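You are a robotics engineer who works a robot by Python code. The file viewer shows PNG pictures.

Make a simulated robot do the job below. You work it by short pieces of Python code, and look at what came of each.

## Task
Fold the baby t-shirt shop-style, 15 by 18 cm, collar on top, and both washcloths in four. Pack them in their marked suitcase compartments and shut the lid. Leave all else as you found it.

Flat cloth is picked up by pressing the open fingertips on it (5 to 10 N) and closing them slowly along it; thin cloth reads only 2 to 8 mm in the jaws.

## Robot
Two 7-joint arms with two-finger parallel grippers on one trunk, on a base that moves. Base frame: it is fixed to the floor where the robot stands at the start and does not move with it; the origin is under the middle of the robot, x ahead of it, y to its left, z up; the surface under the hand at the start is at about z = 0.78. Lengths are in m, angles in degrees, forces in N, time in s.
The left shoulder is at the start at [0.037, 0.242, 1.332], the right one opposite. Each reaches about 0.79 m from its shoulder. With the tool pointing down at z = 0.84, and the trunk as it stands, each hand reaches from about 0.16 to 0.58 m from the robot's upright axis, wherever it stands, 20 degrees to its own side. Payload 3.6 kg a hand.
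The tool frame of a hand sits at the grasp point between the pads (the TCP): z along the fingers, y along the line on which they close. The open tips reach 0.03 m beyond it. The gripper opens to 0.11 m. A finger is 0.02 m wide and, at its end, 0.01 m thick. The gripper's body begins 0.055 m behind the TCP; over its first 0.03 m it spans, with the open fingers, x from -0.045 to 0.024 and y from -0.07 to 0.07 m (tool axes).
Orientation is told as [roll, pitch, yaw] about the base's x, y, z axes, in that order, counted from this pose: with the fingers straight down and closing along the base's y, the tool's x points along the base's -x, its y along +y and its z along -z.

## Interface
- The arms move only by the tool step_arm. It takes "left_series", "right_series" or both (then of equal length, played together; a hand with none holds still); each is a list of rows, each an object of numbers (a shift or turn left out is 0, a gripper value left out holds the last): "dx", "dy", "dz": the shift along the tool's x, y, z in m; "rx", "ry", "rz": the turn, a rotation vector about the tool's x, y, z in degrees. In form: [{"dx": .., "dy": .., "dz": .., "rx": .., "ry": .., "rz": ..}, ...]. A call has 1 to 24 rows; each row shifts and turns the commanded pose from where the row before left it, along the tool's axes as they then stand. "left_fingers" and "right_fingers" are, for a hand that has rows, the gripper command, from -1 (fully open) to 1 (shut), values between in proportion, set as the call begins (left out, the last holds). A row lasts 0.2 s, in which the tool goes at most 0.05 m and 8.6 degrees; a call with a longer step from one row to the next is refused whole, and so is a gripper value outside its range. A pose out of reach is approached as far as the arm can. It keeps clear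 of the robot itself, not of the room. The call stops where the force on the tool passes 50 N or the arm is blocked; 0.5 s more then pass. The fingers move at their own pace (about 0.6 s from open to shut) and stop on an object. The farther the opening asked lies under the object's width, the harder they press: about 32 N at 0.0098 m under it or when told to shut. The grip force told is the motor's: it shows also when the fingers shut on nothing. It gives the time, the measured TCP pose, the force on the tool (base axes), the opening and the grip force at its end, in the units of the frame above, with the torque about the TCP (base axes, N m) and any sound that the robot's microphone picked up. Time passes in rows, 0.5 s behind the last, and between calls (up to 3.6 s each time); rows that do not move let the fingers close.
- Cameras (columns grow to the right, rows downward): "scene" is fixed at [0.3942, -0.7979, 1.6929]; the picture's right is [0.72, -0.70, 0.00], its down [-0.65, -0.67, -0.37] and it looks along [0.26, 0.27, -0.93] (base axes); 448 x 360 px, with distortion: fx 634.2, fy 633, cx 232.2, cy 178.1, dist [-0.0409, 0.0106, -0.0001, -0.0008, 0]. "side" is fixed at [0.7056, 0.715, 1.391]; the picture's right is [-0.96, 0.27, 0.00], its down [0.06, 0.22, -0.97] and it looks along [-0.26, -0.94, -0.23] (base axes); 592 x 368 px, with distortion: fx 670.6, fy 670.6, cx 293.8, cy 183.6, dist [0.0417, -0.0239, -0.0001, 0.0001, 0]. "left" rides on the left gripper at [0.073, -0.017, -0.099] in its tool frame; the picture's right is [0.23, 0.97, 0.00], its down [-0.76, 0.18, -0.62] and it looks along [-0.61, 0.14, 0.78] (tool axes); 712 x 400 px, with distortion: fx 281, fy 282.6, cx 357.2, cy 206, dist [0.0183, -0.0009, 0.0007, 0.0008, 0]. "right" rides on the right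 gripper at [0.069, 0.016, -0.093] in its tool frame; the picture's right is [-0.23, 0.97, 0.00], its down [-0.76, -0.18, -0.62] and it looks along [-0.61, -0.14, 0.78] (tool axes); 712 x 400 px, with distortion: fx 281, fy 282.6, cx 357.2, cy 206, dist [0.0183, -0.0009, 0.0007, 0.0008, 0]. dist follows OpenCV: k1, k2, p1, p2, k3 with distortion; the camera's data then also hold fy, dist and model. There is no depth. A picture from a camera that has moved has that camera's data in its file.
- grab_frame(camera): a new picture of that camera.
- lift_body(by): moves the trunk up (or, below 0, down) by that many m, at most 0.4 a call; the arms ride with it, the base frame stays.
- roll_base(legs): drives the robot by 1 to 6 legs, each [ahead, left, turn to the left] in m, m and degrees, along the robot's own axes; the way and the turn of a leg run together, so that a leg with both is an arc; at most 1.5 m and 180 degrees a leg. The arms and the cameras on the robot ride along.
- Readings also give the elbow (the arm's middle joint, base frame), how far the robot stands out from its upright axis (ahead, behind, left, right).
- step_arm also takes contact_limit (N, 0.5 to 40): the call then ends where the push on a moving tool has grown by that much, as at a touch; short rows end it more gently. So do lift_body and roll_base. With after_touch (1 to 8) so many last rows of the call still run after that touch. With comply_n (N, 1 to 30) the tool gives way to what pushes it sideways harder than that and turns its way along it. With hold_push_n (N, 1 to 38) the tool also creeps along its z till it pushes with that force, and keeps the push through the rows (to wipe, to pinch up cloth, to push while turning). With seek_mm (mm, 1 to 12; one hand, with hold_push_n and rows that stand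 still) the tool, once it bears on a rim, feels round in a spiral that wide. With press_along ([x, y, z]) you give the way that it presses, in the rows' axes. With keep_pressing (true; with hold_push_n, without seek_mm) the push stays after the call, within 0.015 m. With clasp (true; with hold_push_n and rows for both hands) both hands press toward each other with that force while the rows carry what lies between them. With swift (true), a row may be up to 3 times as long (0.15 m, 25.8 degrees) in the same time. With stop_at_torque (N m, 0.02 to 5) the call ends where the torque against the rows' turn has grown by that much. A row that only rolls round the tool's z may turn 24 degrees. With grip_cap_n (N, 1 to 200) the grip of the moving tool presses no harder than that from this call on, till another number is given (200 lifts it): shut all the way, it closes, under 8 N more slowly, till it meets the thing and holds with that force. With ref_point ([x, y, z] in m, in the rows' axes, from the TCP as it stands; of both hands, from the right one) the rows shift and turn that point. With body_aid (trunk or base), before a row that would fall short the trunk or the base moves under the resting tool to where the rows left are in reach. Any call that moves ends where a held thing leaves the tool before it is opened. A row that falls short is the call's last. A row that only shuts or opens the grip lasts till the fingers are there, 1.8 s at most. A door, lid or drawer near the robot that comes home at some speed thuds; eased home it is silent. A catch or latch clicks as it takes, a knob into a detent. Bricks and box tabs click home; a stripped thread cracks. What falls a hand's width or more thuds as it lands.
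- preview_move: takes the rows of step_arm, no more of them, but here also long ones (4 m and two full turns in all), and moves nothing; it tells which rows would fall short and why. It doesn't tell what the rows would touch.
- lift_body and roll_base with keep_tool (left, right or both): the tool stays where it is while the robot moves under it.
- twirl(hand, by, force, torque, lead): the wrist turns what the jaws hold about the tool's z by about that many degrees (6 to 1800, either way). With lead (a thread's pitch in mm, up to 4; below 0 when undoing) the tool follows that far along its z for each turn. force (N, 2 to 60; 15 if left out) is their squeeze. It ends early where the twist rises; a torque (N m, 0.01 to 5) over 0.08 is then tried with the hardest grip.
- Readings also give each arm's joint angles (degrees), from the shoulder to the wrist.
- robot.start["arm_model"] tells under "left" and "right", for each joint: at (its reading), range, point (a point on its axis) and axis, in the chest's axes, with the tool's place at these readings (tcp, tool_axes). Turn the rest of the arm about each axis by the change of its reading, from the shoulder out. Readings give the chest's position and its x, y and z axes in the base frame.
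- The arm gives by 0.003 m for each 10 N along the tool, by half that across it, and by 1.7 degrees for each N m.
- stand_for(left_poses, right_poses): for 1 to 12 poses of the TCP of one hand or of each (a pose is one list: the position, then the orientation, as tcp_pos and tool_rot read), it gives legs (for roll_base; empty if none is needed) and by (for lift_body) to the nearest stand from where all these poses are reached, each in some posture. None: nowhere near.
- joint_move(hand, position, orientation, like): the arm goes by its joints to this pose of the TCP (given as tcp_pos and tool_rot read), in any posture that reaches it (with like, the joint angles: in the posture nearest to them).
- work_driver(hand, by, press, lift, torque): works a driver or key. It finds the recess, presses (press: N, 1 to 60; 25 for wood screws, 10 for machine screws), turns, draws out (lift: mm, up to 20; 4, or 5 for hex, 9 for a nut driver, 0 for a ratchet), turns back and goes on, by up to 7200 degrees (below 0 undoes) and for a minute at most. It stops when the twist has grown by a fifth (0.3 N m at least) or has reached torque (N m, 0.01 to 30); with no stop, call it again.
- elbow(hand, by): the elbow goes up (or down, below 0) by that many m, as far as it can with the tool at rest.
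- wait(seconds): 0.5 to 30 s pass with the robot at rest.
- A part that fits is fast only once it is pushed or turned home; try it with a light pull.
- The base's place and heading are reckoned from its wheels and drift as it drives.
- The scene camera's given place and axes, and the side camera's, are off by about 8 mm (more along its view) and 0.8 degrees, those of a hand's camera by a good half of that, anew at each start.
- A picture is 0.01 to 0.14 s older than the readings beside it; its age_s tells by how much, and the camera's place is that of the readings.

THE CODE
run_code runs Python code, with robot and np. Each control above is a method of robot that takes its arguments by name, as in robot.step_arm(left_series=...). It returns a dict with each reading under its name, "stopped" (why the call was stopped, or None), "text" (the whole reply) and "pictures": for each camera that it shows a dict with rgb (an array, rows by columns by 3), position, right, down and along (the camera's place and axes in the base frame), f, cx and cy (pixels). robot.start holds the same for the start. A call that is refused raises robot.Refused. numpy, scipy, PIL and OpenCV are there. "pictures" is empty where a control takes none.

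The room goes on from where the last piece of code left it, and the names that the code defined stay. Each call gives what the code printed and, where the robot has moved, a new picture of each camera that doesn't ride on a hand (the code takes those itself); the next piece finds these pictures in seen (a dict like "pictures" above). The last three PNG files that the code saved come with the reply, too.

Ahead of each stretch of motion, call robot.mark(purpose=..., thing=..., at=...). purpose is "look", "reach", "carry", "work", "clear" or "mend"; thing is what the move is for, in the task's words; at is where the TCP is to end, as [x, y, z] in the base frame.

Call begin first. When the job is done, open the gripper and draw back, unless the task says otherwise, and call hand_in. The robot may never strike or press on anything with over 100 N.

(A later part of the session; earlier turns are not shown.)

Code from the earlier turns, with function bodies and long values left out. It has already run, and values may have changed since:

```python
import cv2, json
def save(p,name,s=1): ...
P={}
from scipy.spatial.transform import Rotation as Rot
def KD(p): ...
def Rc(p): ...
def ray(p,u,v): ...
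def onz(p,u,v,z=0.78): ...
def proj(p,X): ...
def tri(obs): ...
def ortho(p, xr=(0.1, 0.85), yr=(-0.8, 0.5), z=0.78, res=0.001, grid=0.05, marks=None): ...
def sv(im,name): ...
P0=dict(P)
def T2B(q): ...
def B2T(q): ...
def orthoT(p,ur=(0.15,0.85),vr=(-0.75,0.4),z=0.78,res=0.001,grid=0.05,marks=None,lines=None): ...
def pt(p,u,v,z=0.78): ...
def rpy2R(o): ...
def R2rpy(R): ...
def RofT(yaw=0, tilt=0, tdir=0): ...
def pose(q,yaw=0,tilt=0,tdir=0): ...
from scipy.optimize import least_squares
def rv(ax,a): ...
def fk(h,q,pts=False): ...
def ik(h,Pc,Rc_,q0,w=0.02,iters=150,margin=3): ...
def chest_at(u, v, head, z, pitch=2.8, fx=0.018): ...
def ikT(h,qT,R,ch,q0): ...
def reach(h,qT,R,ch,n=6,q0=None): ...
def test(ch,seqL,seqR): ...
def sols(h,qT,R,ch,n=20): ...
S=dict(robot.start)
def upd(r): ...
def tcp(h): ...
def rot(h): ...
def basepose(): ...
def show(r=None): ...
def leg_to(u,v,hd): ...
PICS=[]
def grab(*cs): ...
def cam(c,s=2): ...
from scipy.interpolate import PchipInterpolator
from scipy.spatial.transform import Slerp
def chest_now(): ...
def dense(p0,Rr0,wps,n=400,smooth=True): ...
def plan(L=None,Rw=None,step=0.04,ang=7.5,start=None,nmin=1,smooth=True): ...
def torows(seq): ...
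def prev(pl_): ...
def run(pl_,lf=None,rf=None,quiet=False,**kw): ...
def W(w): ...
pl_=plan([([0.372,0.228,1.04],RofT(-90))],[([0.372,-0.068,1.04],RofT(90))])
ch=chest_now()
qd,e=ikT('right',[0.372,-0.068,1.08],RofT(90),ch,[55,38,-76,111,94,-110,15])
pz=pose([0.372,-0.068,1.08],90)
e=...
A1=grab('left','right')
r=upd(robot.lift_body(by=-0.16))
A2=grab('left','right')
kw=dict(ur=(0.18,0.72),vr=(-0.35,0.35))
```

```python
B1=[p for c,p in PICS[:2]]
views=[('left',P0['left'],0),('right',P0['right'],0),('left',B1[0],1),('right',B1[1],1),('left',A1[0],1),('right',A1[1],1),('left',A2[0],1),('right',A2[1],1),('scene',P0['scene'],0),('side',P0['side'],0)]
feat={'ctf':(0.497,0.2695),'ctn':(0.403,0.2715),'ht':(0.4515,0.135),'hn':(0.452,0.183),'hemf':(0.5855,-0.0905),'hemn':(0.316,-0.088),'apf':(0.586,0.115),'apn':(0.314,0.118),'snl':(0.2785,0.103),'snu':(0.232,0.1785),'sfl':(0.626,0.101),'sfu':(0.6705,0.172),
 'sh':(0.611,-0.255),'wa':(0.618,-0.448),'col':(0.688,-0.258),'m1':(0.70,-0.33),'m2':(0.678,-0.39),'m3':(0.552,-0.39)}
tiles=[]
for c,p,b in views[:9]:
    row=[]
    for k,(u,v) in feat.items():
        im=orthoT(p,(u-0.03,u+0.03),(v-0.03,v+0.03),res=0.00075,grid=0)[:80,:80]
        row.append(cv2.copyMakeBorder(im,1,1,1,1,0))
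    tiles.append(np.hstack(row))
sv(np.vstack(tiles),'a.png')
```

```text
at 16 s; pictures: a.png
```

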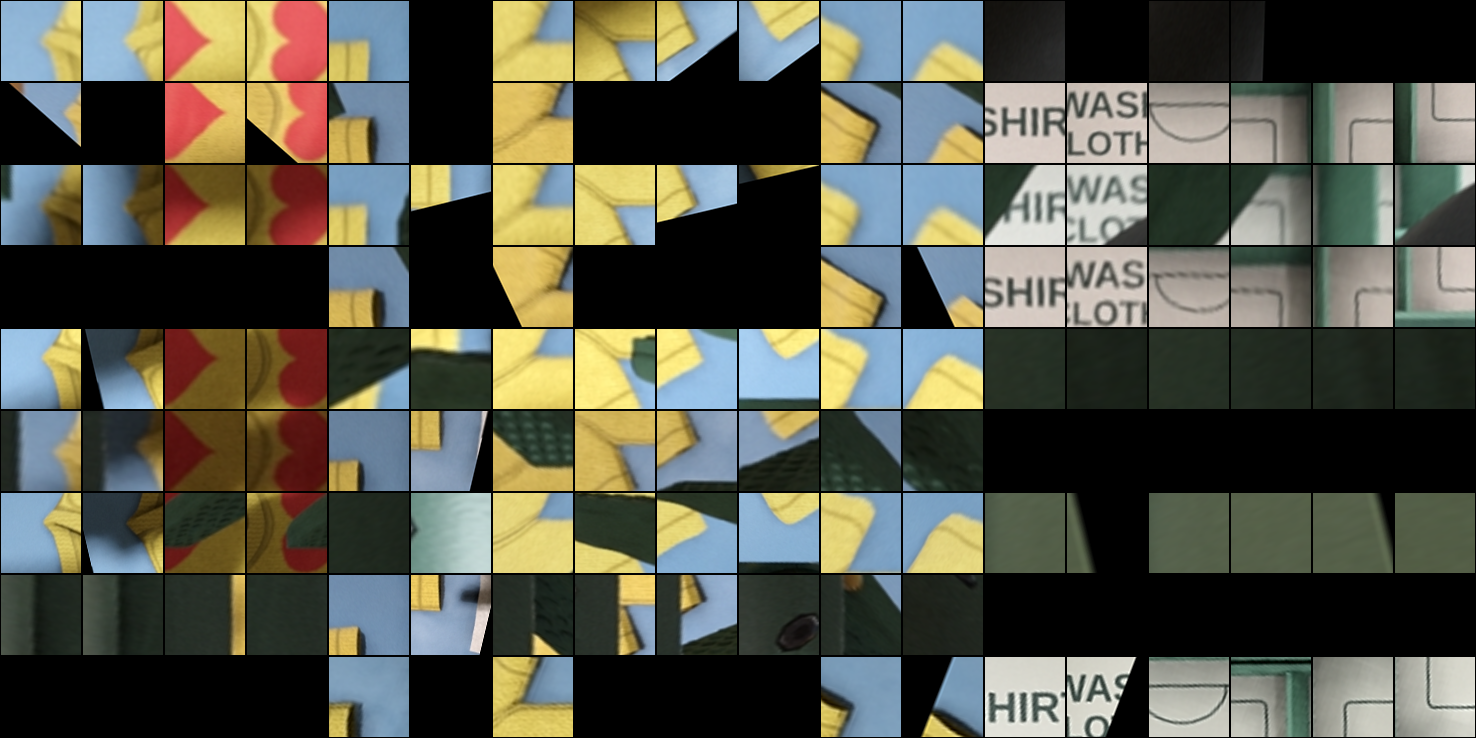

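```python
picks=[
 dict(ctf=(41,41),ctn=(123,41),ht=(213,41),hemf=(369,41),apf=(533,41),apn=(615,41),snl=(697,41),snu=(779,41),sfl=(861,41),sfu=(943,41)),
 dict(ctf=(63,113),ht=(225,112),hemf=(373,117),apf=(548,117),sfl=(876,124),sfu=(957,123),m1=(1277,120),m2=(1351,121),m3=(1434,118)),
 dict(ctf=(42,205),ctn=(124,206),ht=(211,205),hemf=(368,205),apf=(533,206),apn=(614,205),snl=(697,205),sfl=(860,206),sfu=(942,206),m1=(1283,203)),
 dict(hemf=(378,290),apf=(554,291),sfl=(884,298),sfu=(961,295),m1=(1283,291),m2=(1356,290),m3=(1439,289)),
 dict(ctf=(43,352),ctn=(128,358),ht=(213,357),apf=(537,356),apn=(621,358),snl=(703,361),snu=(787,358),sfl=(869,353),sfu=(948,354)),
 dict(ctf=(53,451),ctn=(135,447),ht=(214,448),hemf=(358,461),hemn=(440,449),apn=(615,443),snl=(695,443),snu=(782,438)),
 dict(ctf=(43,519),ctn=(126,520),apf=(539,519),snl=(707,527),snu=(789,524),sfl=(875,510),sfu=(955,512)),
 dict(hemf=(359,627),hemn=(440,611)),
 dict(hemf=(351,703),apf=(520,703),sfl=(848,709),m1=(1267,702),m2=(1346,702),m3=(1428,707))]
keys=list(feat);OBS=[]
for i,d in enumerate(picks):
    for k,(x,y) in d.items():
        j=keys.index(k);u=feat[k][0]+0.03-(y-82*i-1)*0.00075;v=feat[k][1]+0.03-(x-82*j-1)*0.00075
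        OBS.append((i,k,proj(views[i][1],T2B([u,v,0.78]))[0]))
def px(x,y,s): return np.array([(x+0.5)/s-0.5,(y+0.5)/s-0.5])
OBS+=[(1,'cFL',px(848,123,2)),(1,'cBL',px(762,415,2)),(1,'cBR',px(240,349,2)),(3,'cFL',px(1018,255,2)),(0,'cFL',px(293,55,2)),(0,'cBL',px(197,317,2)),
 (8,'cFL',px(38,552,3)),(8,'cBL',px(473,402,3)),(9,'cFL',px(752,855,2.5)),(9,'cBL',px(452,833,2.5)),(9,'cBR',px(577,652,2.5)),
 (9,'red1',px(826,692,2.5)),(3,'red1',px(411,333,2)),(9,'red2',px(858,606,2.5)),(3,'red2',px(146,383,2)),(8,'lidL',px(569,104,3)),(9,'lidL',px(353,545,2.5)),(8,'lidR',px(980,1052,3)),(9,'lidR',px(513,423,2.5))]
names=sorted(set(k for _,k,_ in OBS))
X0={k:tri([(views[i][1],*uv) for i,kk,uv in OBS if kk==k])[0] for k in names}
for k in names:
    if k in feat: X0[k]=T2B([*feat[k],0.783])
def corr(p,c6,ex=None):
    R_=Rc(p); q=dict(p); pos=np.array(p['position'])+R_.T@c6[:3]; R2=Rot.from_rotvec(c6[3:]).as_matrix()@R_
    if ex is not None:
        E=Rot.from_rotvec(ex[3:]).as_matrix(); R2=R2@E.T; pos=pos+ex[:3]
    q['position']=pos;q['right'],q['down'],q['along']=R2; return q
def toolcam(p,h,st):
    R_=rpy2R(st[h+'_tool_rot']);q=dict(p);q['position']=R_.T@(p['position']-np.array(st[h+'_tcp_pos']))
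    for k in ['right','down','along']:q[k]=R_.T@p[k]
    return q
TC={h:toolcam(P0[h],h,robot.start) for h in ['left','right']}
FT={'left':[((1,-0.055),px(512,251,2)),((1,0.055),px(939,344,2)),((1,-0.0252),px(635,278,2)),((1,0.0252),px(832,321,2)),((-1,-0.055),px(511,305,2)),((-1,0.055),px(908,398,2)),((-1,0.0252),px(812,370,2))],
    'right':[((1,0.055),px(910,258,2)),((-1,0.055),px(911,315,2)),((1,-0.055),px(507,344,2)),((-1,-0.055),px(536,397,2))]}
cams=['left','right','scene','side']
def unpack(x):
    C={c:x[6*i:6*i+6] for i,c in enumerate(cams)};E=x[24:72].reshape(8,6);return C,E,x[72:76],x[76:].reshape(-1,3)
def res(x):
    C,E,g,X=unpack(x);r=[]
    V=[corr(p,C[c],E[i] if i<8 else None) for i,(c,p,b) in enumerate(views)]
    for i,k,uv in OBS: r+=list((proj(V[i],X[names.index(k)])[0]-uv)/1.0)
    for h in FT:
        q=corr(TC[h],C[h])
        for (sx,y),uv in FT[h]: r+=list((proj(q,[sx*g[0],y+np.sign(y)*g[2],g[1]])[0]-uv)/1.0)
    for c in cams:
        s=1 if c in('left','right') else 1.7
        r+=list(C[c][:3]/(np.array([.003,.003,.006])*s))+list(C[c][3:]/np.radians(0.5*s))
    r+=list((E[:,:3]/0.002).ravel())+list((E[:,3:]/np.radians(0.25)).ravel())
    r+=[(g[0]-0.01)/0.001,(g[1]-0.03)/0.001,g[2]/0.001,(g[3]-0.783)/0.006]
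    for j,k in enumerate(names):
        if k in feat: r.append((X[j,2]-g[3])/0.002)
    return np.array(r)
x0=np.r_[np.zeros(72),0.01,0.03,0,0.783,np.array([X0[k] for k in names]).ravel()]
sol=least_squares(res,x0,loss='soft_l1',x_scale=0.002,max_nfev=25)
CAL,E,g,X=unpack(sol.x)
for c in cams:print(c,(CAL[c][:3]*1000).round(1),np.degrees(CAL[c][3:]).round(2))
print(g.round(4));print((E[:,:3]*1000).round(1),np.degrees(E[:,3:]).round(2))
rr=res(sol.x);print('rms',np.sqrt(np.mean(rr[:2*len(OBS)]**2)),np.abs(rr[:2*len(OBS)]).max(),rr[2*len(OBS):2*len(OBS)+22].round(1))
for k,xx in zip(names,X):print(k,B2T(xx).round(4))
```

```text
left [-2.7  0.9  1.5] [-0.11  0.08  0.15]
right [  2.4   0.9 -16.7] [ 0.21  0.24 -0.16]
scene [-0.4  2.8 -2.1] [ 0.23 -0.39 -0.3 ]
side [ 3.9  2.2 -6.3] [0.05 0.47 1.08]
[8.400e-03 3.020e-02 3.000e-04 7.849e-01]
[[ 1.7 -0.1 -0.3]
 [-0.4  0.   0. ]
 [ 1.1  0.5  0.5]
 [ 0.   0.3  0. ]
 [-0.6  0.2 -1.5]
 [ 0.2 -0.5  1. ]
 [-1.4  0.2 -0.8]
 [ 0.3 -0.7  1. ]] [[ 0.09 -0.01  0.03]
 [ 0.03 -0.03 -0.06]
 [ 0.14 -0.19 -0.17]
 [ 0.06 -0.07 -0.21]
 [ 0.06  0.12 -0.13]
 [-0.1  -0.16  0.2 ]
 [ 0.15  0.05  0.04]
 [-0.06 -0.11  0.06]]
rms 1.7809905196349007 21.882499600385927 [-0.4 -0.2 -0.1 -0.3  0.4 -0.1  0.1 -0.3 -0.2  3.8  1.4 -2.3 -0.7  1.6
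 -0.   0.1  0.   0.4  1.1  0.3 -0.7 -2.7]
apf [0.5872 0.1132 0.7827]
apn [0.3174 0.1159 0.7854]
cBL [ 0.7244 -0.1583  0.8327]
cBR [ 0.7288 -0.5569  0.8313]
cFL [ 0.501  -0.1577  0.8322]
ctf [0.5003 0.2668 0.7826]
ctn [0.406  0.2678 0.7839]
hemf [ 0.5852 -0.0896  0.7844]
hemn [ 0.3148 -0.0861  0.785 ]
ht [0.4537 0.1284 0.7843]
lidL [ 0.7909 -0.1539  1.0499]
lidR [ 0.789  -0.551   1.0552]
m1 [ 0.699  -0.3373  0.7853]
m2 [ 0.6764 -0.3933  0.7847]
m3 [ 0.5482 -0.3926  0.7852]
red1 [ 0.49   -0.6265  0.779 ]
red2 [ 0.4774 -0.8622  0.7934]
sfl [0.6249 0.098  0.7854]
sfu [0.6679 0.1686 0.7866]
snl [0.2816 0.101  0.7865]
snu [0.2377 0.1737 0.7866]
at 16 s; pictures: none, as the robot has not moved
```

```python
def grab(*cs):
    out=[]
    for c in cs:
        r=robot.grab_frame(camera=c); P[c]=corr(r['pictures'][c],CAL[c]); PICS.append((c,r['pictures'][c])); out.append(P[c])
    return out
def still(hs,n=3,lf=None,rf=None,quiet=False,**kw):
    a={h+'_series':[{'dz':0.0} for _ in range(n)] for h in hs}
    if lf is not None:a['left_fingers']=float(lf)
    if rf is not None:a['right_fingers']=float(rf)
    r=upd(robot.step_arm(**a,**kw))
    if not quiet:show(r)
    return r
BOTH=['left','right']
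def two(name='a.png',s=2):
    grab('left','right'); sv(np.vstack([cam('left',s),cam('right',s)]),name)
robot.mark(purpose='reach',thing='baby t-shirt',at=list(T2B([0.374,0.226,0.812])))
r=run(plan([([0.374,0.226,0.826],RofT(-90))],[([0.374,-0.066,0.826],RofT(90))],step=0.03),lf=W(0.05),rf=W(0.05))
r=still(BOTH,6,hold_push_n=7)
two()
```

```text
stopped: None | t 17.1
left T [0.3738 0.2256 0.8255] z [ 0.  0. -1.] x [0. 1. 0.] F [0.1 0.  0. ] w 0.0504 gf 0.1 q [ 77  41 -96 120  95 -98  22] el [0.31 0.5  1.07]
right T [ 0.3744 -0.0658  0.8245] z [ 0.   -0.01 -1.  ] x [-0.   -1.    0.01] F [ 0.1 -0.1  0.1] w 0.0498 gf 0.1 q [ 79  40 -99 120  94 -96  23] el [ 0.32 -0.34  1.08]
base [-0.002  0.076  0.5  ] chest [0.056 0.078 1.172] pitch 9.3
stopped: None | t 18.7
left T [0.3735 0.2256 0.8129] z [ 0. -0. -1.] x [0. 1. 0.] F [-1.2  0.9  6.8] w 0.0504 gf 0.1 q [ 75  40 -96 119  92 -97  21] el [0.31 0.5  1.06]
right T [ 0.3742 -0.0659  0.8121] z [ 0.   -0.01 -1.  ] x [-0.   -1.    0.01] F [-0.2  0.1  3.1] w 0.0498 gf 0.3 q [ 78  40 -99 119  92 -95  22] el [ 0.32 -0.34  1.07]
base [-0.002  0.076  0.6  ] chest [0.055 0.078 1.173] pitch 9.2
at 19 s; pictures: scene, side, a.png
```

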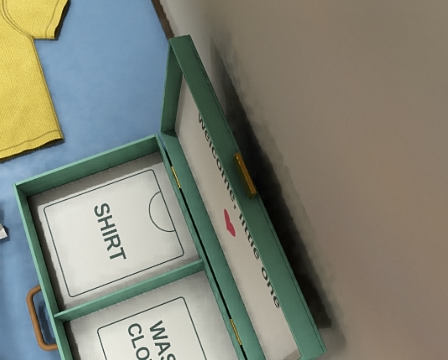

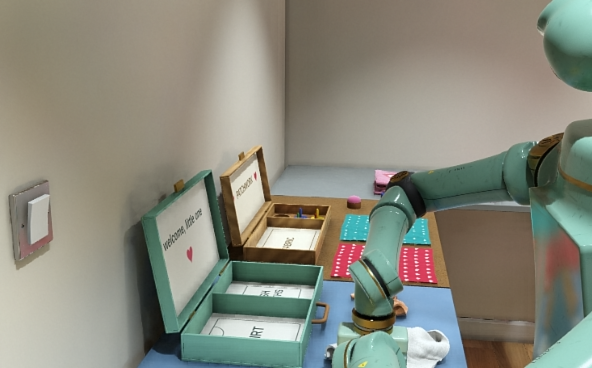

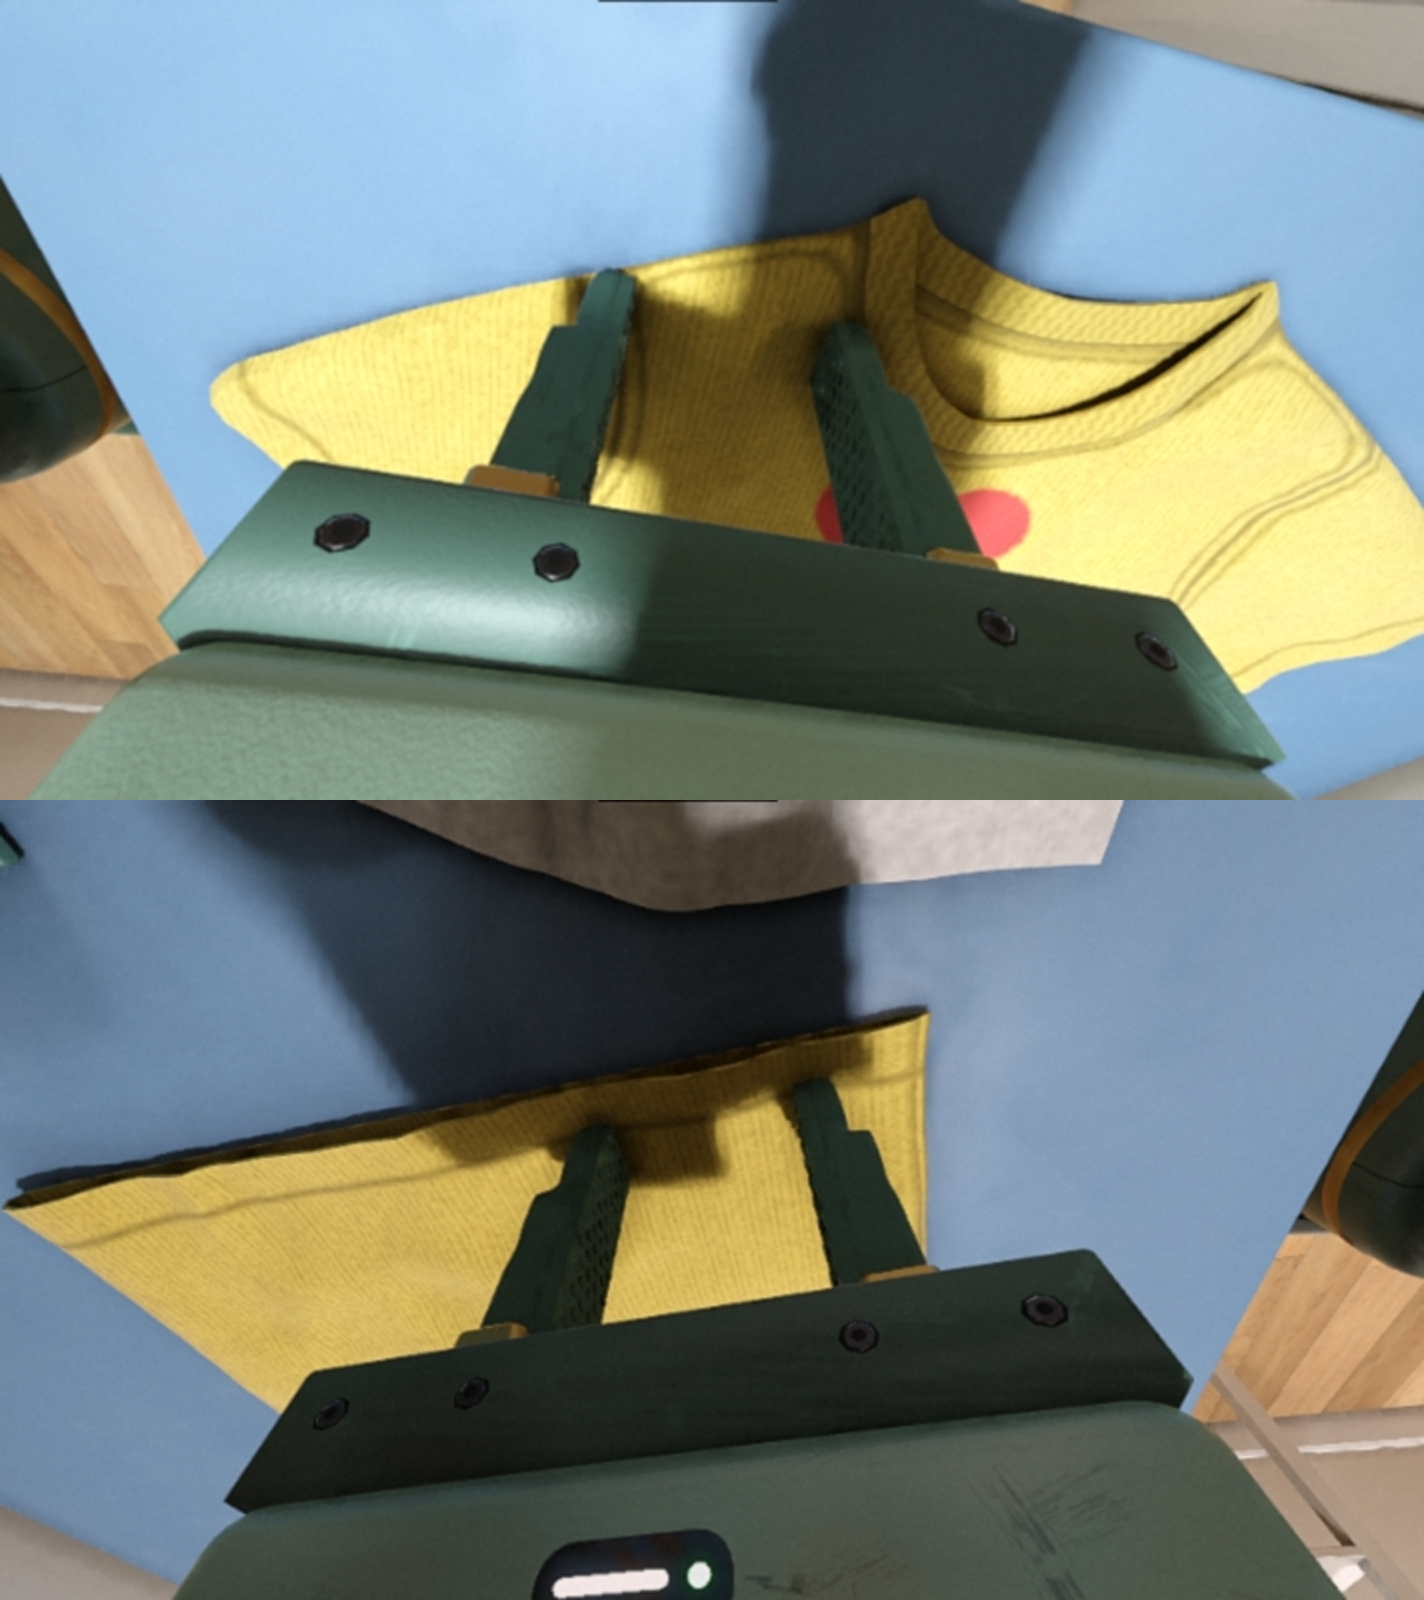

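```python
r=still(BOTH,2,hold_push_n=8)
r=still(BOTH,7,lf=1,rf=1,hold_push_n=8,grip_cap_n=30)
two()
```

```text
stopped: None | t 19.6
left T [0.3735 0.2256 0.8128] z [ 0.01 -0.   -1.  ] x [0. 1. 0.] F [-1.3  1.1  8.6] w 0.0504 gf 0.1 q [ 75  40 -96 119  92 -97  21] el [0.31 0.5  1.06]
right T [ 0.3743 -0.0658  0.8117] z [ 0.   -0.01 -1.  ] x [-0.   -1.    0.01] F [-0.8 -1.2  9.9] w 0.0498 gf 0.2 q [ 78  40 -99 119  92 -95  22] el [ 0.32 -0.34  1.07]
base [-0.002  0.076  0.5  ] chest [0.055 0.078 1.173] pitch 9.2
stopped: None | t 26.0
left T [0.3741 0.2254 0.8129] z [ 0. -0. -1.] x [ 0.  1. -0.] F [1.7 0.3 7.9] w 0.0044 gf 8.7 q [ 75  40 -96 119  92 -97  21] el [0.31 0.5  1.06]
right T [ 0.3745 -0.0657  0.8116] z [-0. -0. -1.] x [ 0. -1.  0.] F [-1.2 -1.   8.9] w 0.0042 gf 11.3 q [ 78  40 -99 119  93 -94  21] el [ 0.32 -0.34  1.07]
base [-0.002  0.076  0.5  ] chest [0.055 0.078 1.173] pitch 9.2
at 26 s; pictures: scene, side, a.png
```

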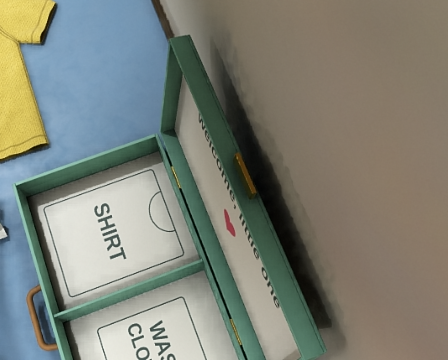

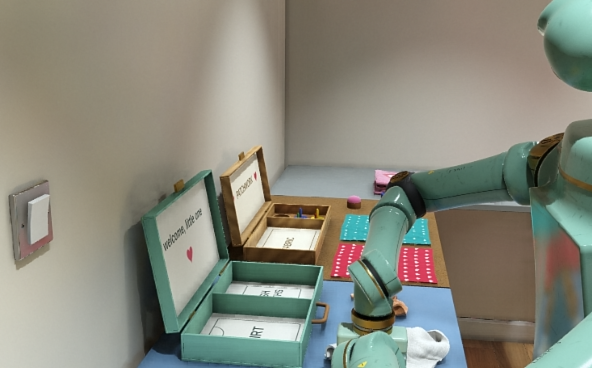

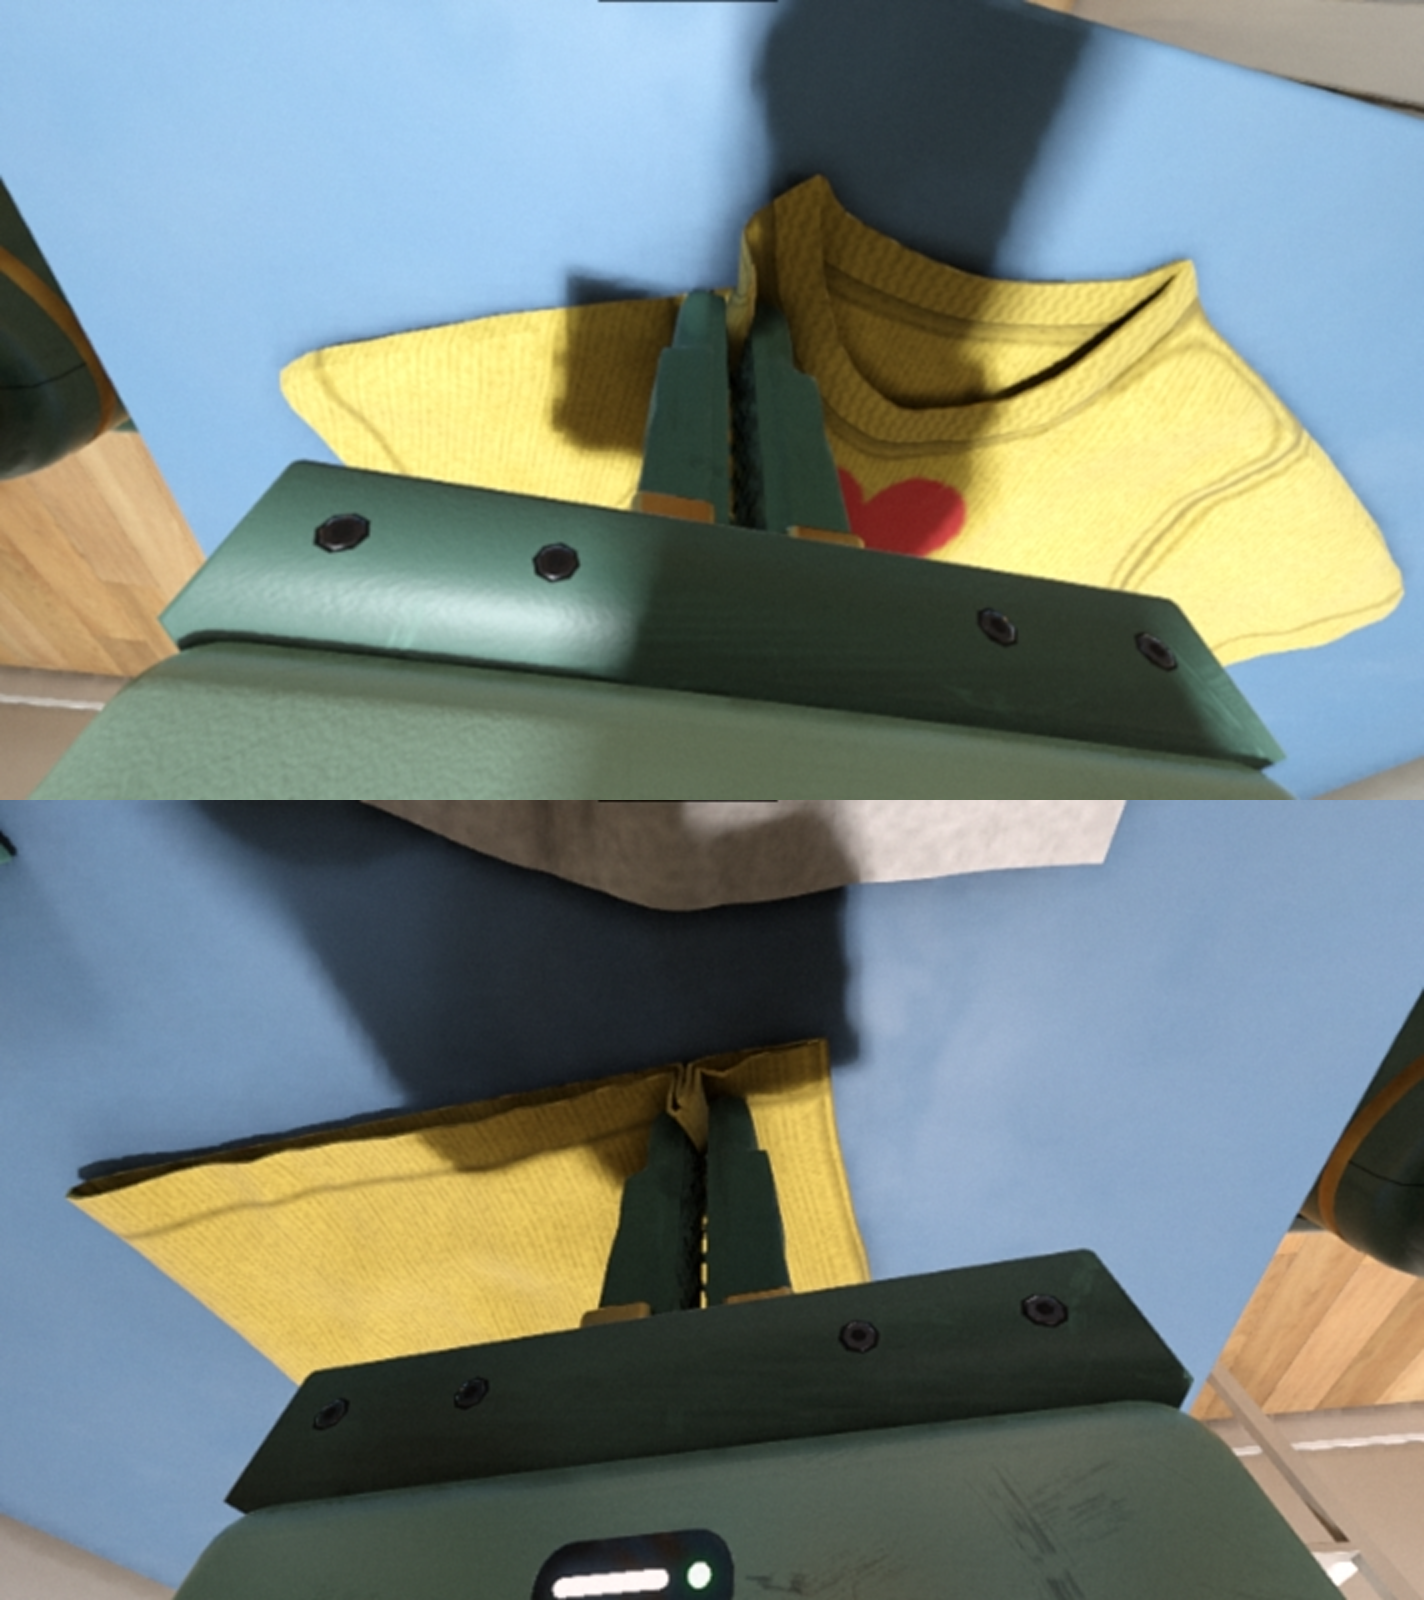

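```python
def TP(tip,yaw=0,tilt=0,tdir=0):
    R_=RofT(yaw,tilt,tdir); return (np.array(tip,float)-0.03*B2T(R_[:,2]),R_)
def tip(h): return tcp(h)+0.03*B2T(rot(h)[:,2])
vl,vr=0.227,-0.067
up=[(0.382,0.82,0),(0.415,0.885,0),(0.47,0.935,0)]
dn=[(0.44,0.89,8),(0.39,0.84,20),(0.355,0.81,28),(0.335,0.802,30)]
pl_=plan([TP([u,vl,z],-90,t) for u,z,t in up+dn],[TP([u,vr,z],90,t) for u,z,t in up+dn],step=0.03);prev(pl_)
robot.mark(purpose='work',thing='baby t-shirt',at=list(T2B([0.32,vl,0.828])))
r=run(plan([TP([u,vl,z],-90,t) for u,z,t in up],[TP([u,vr,z],90,t) for u,z,t in up],step=0.02))
two()
```

```text
preview 14 rows: every row is in reach
stopped: None | t 28.5
left T [0.4702 0.2267 0.962 ] z [-0.    0.01 -1.  ] x [-0.    1.    0.01] F [ 0.6 -0.4  0.1] w 0.0042 gf 8.4 q [  97   37  -90  106  123 -109   14] el [0.34 0.48 1.16]
right T [ 0.4694 -0.0664  0.9629] z [ 0.  0. -1.] x [ 0. -1. -0.] F [-0.1  0.6 -0.2] w 0.0042 gf 11.9 q [  98   37  -92  107  122 -106   14] el [ 0.34 -0.33  1.16]
base [-0.002  0.076  0.5  ] chest [0.056 0.079 1.172] pitch 9.3
at 28 s; pictures: scene, side, a.png
```

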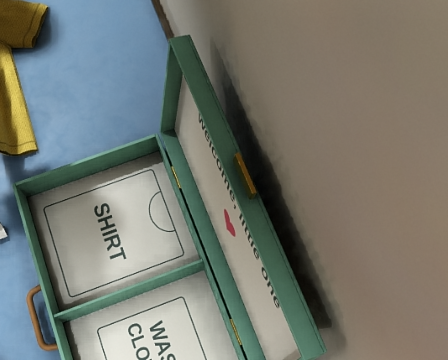

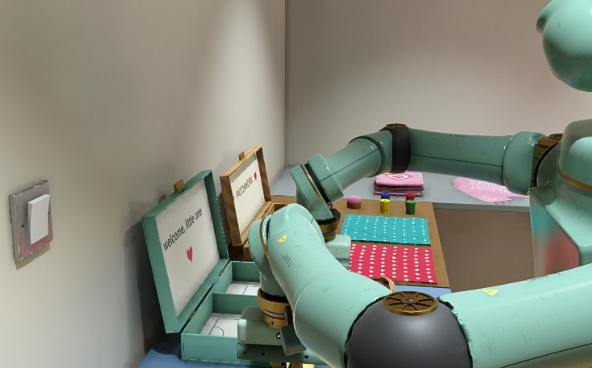

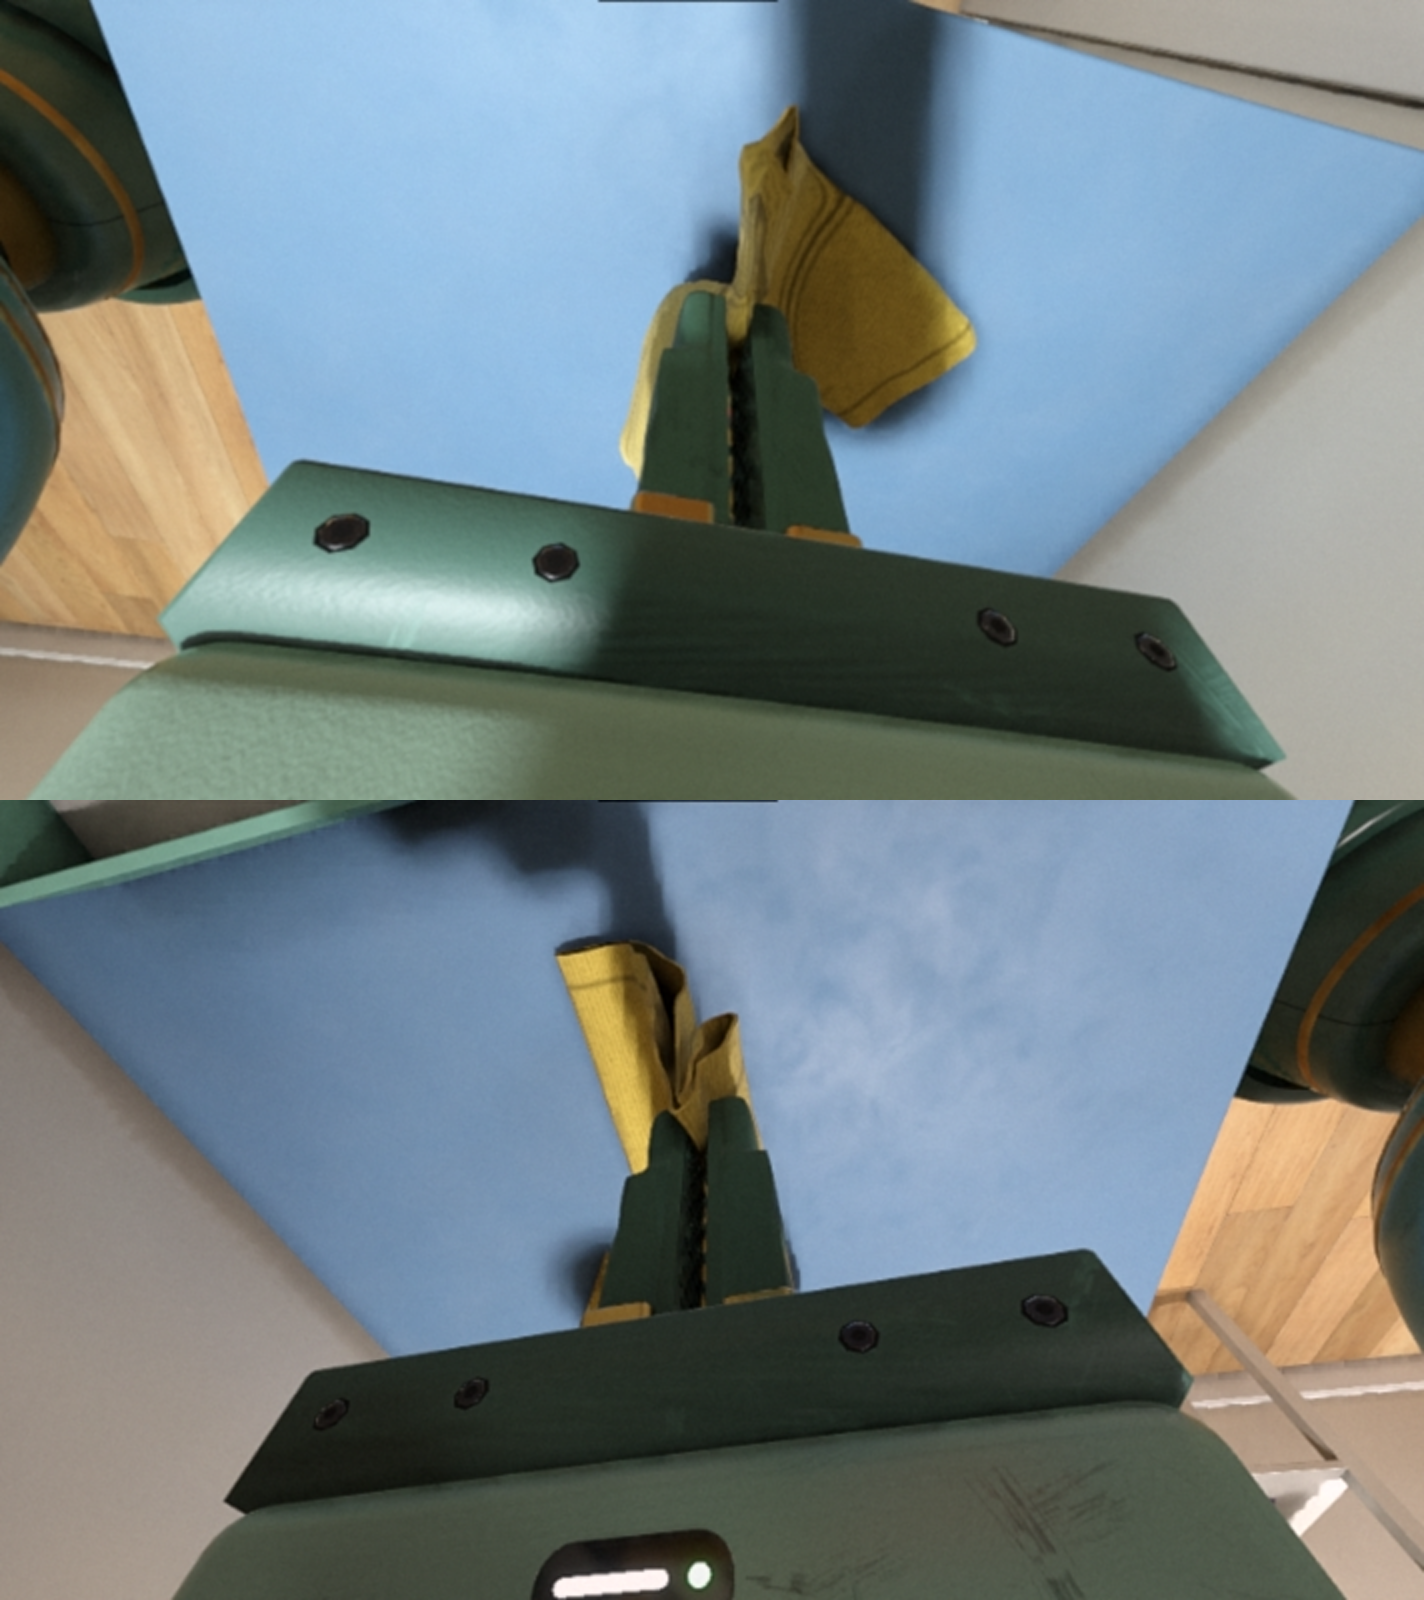

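```python
dn=[(0.452,0.902,18),(0.415,0.858,28),(0.38,0.824,33),(0.35,0.808,35),(0.33,0.803,35)]
pl_=plan([TP([u,vl,z],-90,t) for u,z,t in dn],[TP([u,vr,z],90,t) for u,z,t in dn],step=0.015,ang=6);pv=prev(pl_)
if 'every row' in pv['text']:
    r=run(pl_)
    two()
```

```text
preview 15 rows: every row is in reach
stopped: None | t 33.3
left T [0.3126 0.2273 0.8278] z [ 0.57 -0.   -0.82] x [-0.    1.   -0.01] F [ 0.7 -0.4 -1. ] w 0.0042 gf 8.2 q [  64   42 -110  144   48 -122   58] el [0.27 0.51 1.01]
right T [ 0.3119 -0.0668  0.8271] z [ 0.57 -0.   -0.82] x [-0. -1.  0.] F [-0.   0.5 -0.1] w 0.004 gf 11.4 q [  66   40 -112  143   50 -124   61] el [ 0.28 -0.34  1.02]
base [-0.002  0.076  0.5  ] chest [0.056 0.078 1.172] pitch 9.3
at 33 s; pictures: scene, side, a.png
```

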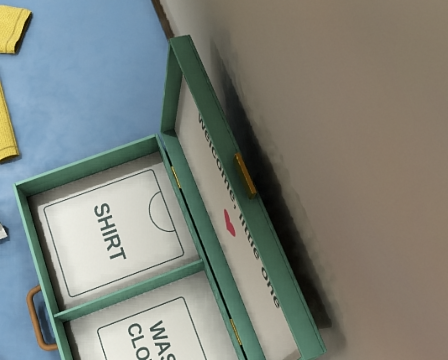

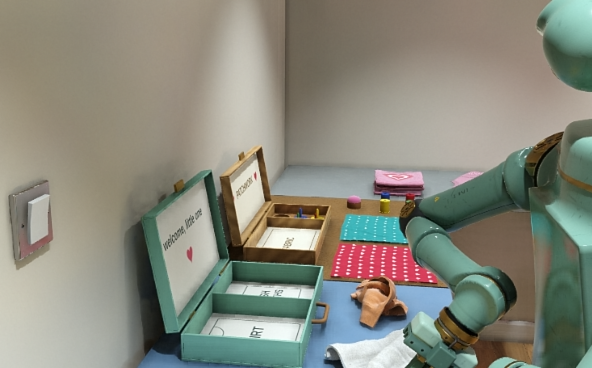

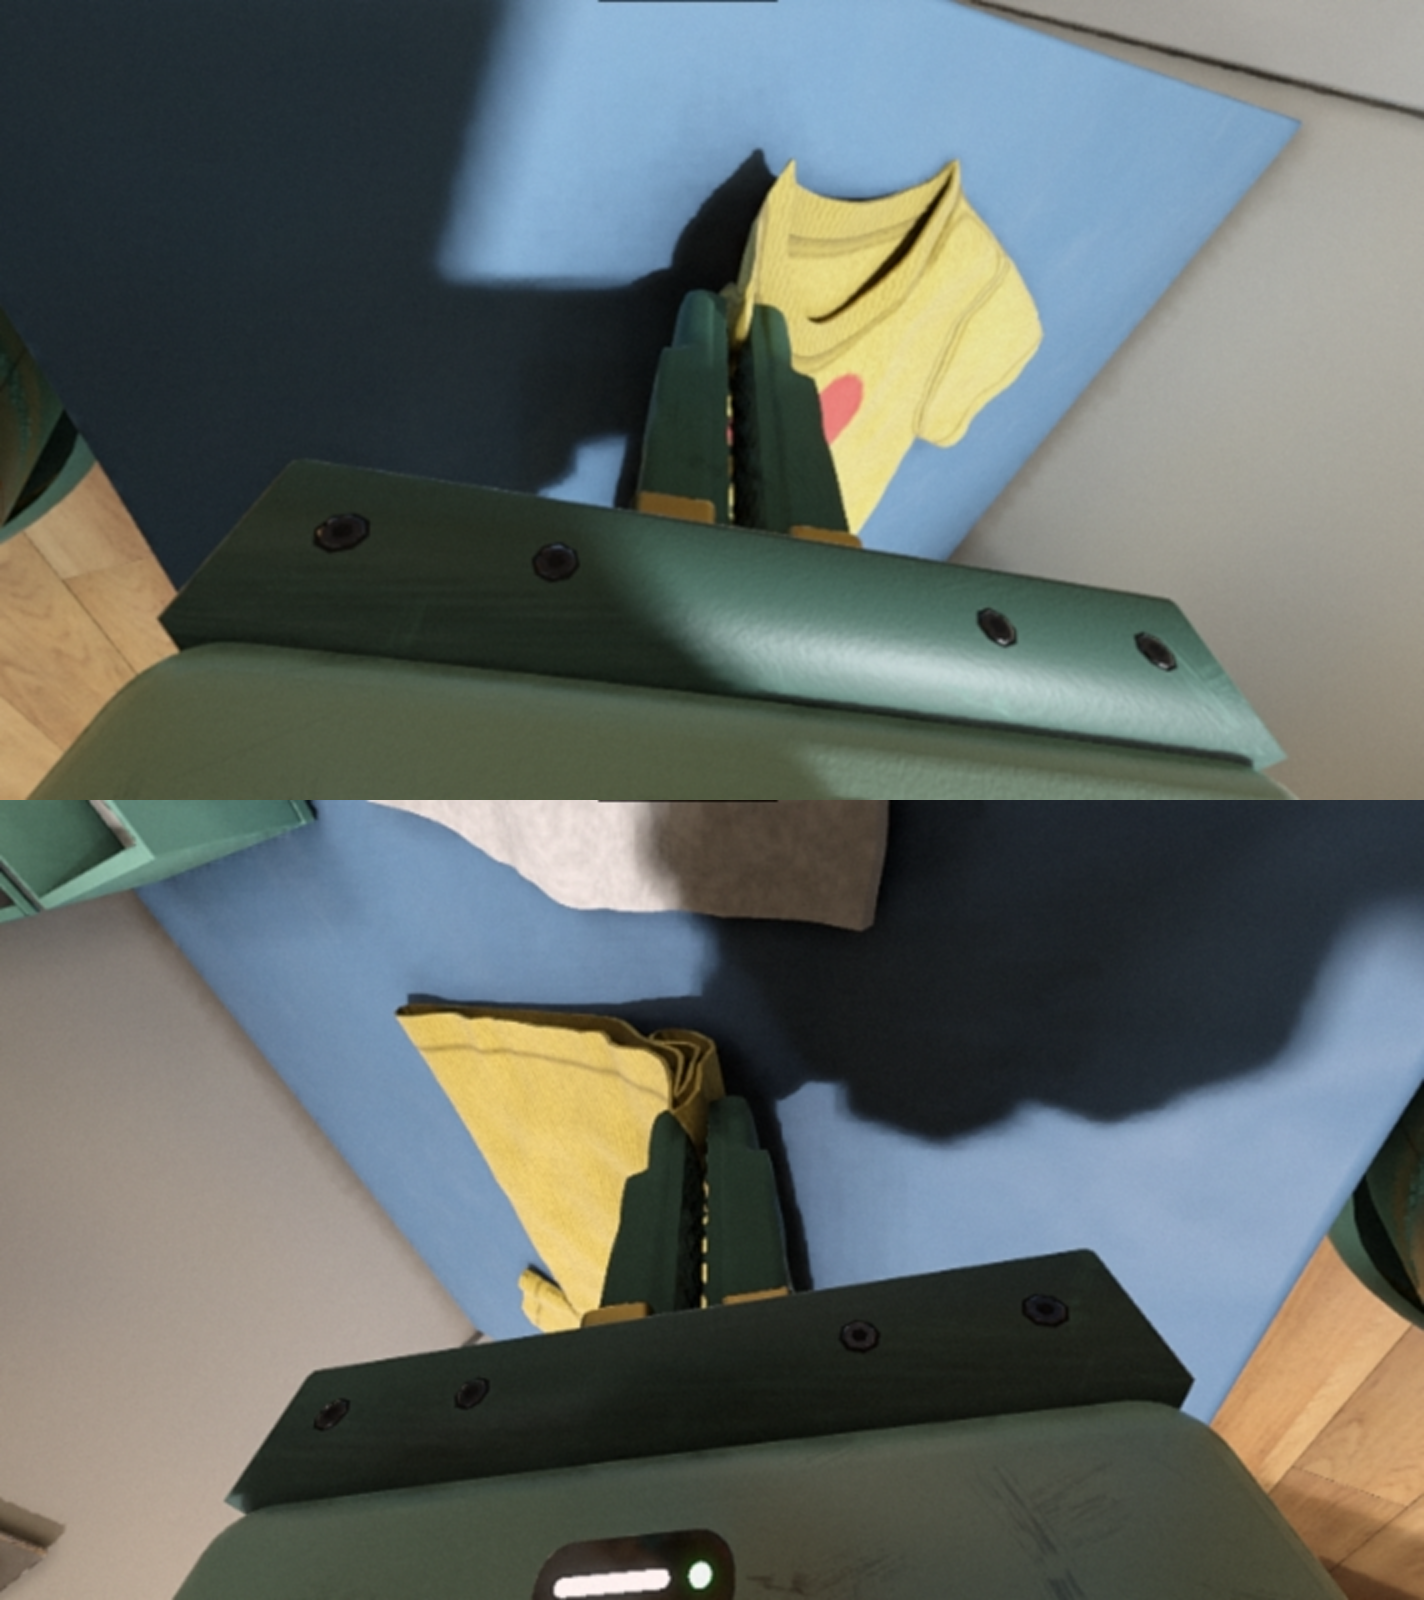

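```python
ww=[(0.318,0.809,24),(0.308,0.83,10),(0.33,0.875,2),(0.42,0.92,0)]
pl_=plan([TP([u,vl,z],-90,t) for u,z,t in ww],[TP([u,vr,z],90,t) for u,z,t in ww],step=0.03,ang=6);pv=prev(pl_)
if 'every row' in pv['text']:
    robot.mark(purpose='clear',thing='baby t-shirt',at=list(T2B([0.42,vl,0.95])))
    r=still(BOTH,1,lf=W(0.04),rf=W(0.04),quiet=True)
    r=run(pl_)
    two('b.png')
    kw=dict(ur=(0.2,0.7),vr=(-0.15,0.32),z=0.786,res=0.0007)
    sv(np.hstack([orthoT(P['left'],**kw),orthoT(P['right'],**kw)]),'a.png')
```

```text
preview 10 rows: every row is in reach
stopped: None | t 36.5
left T [0.4193 0.2261 0.9505] z [ 0.  0. -1.] x [0. 1. 0.] F [ 0.1  0.5 -0.1] w 0.0402 gf 0.0 q [  92   40  -87  118  120 -111   23] el [0.33 0.5  1.14]
right T [ 0.4209 -0.0683  0.9504] z [ 0.    0.01 -1.  ] x [-0.   -1.   -0.01] F [-0.1 -0.3 -0.4] w 0.04 gf 0.0 q [  94   41  -90  118  120 -108   22] el [ 0.33 -0.34  1.15]
base [-0.002  0.076  0.5  ] chest [0.055 0.078 1.173] pitch 9.2
at 37 s; pictures: scene, side, b.png, a.png
```

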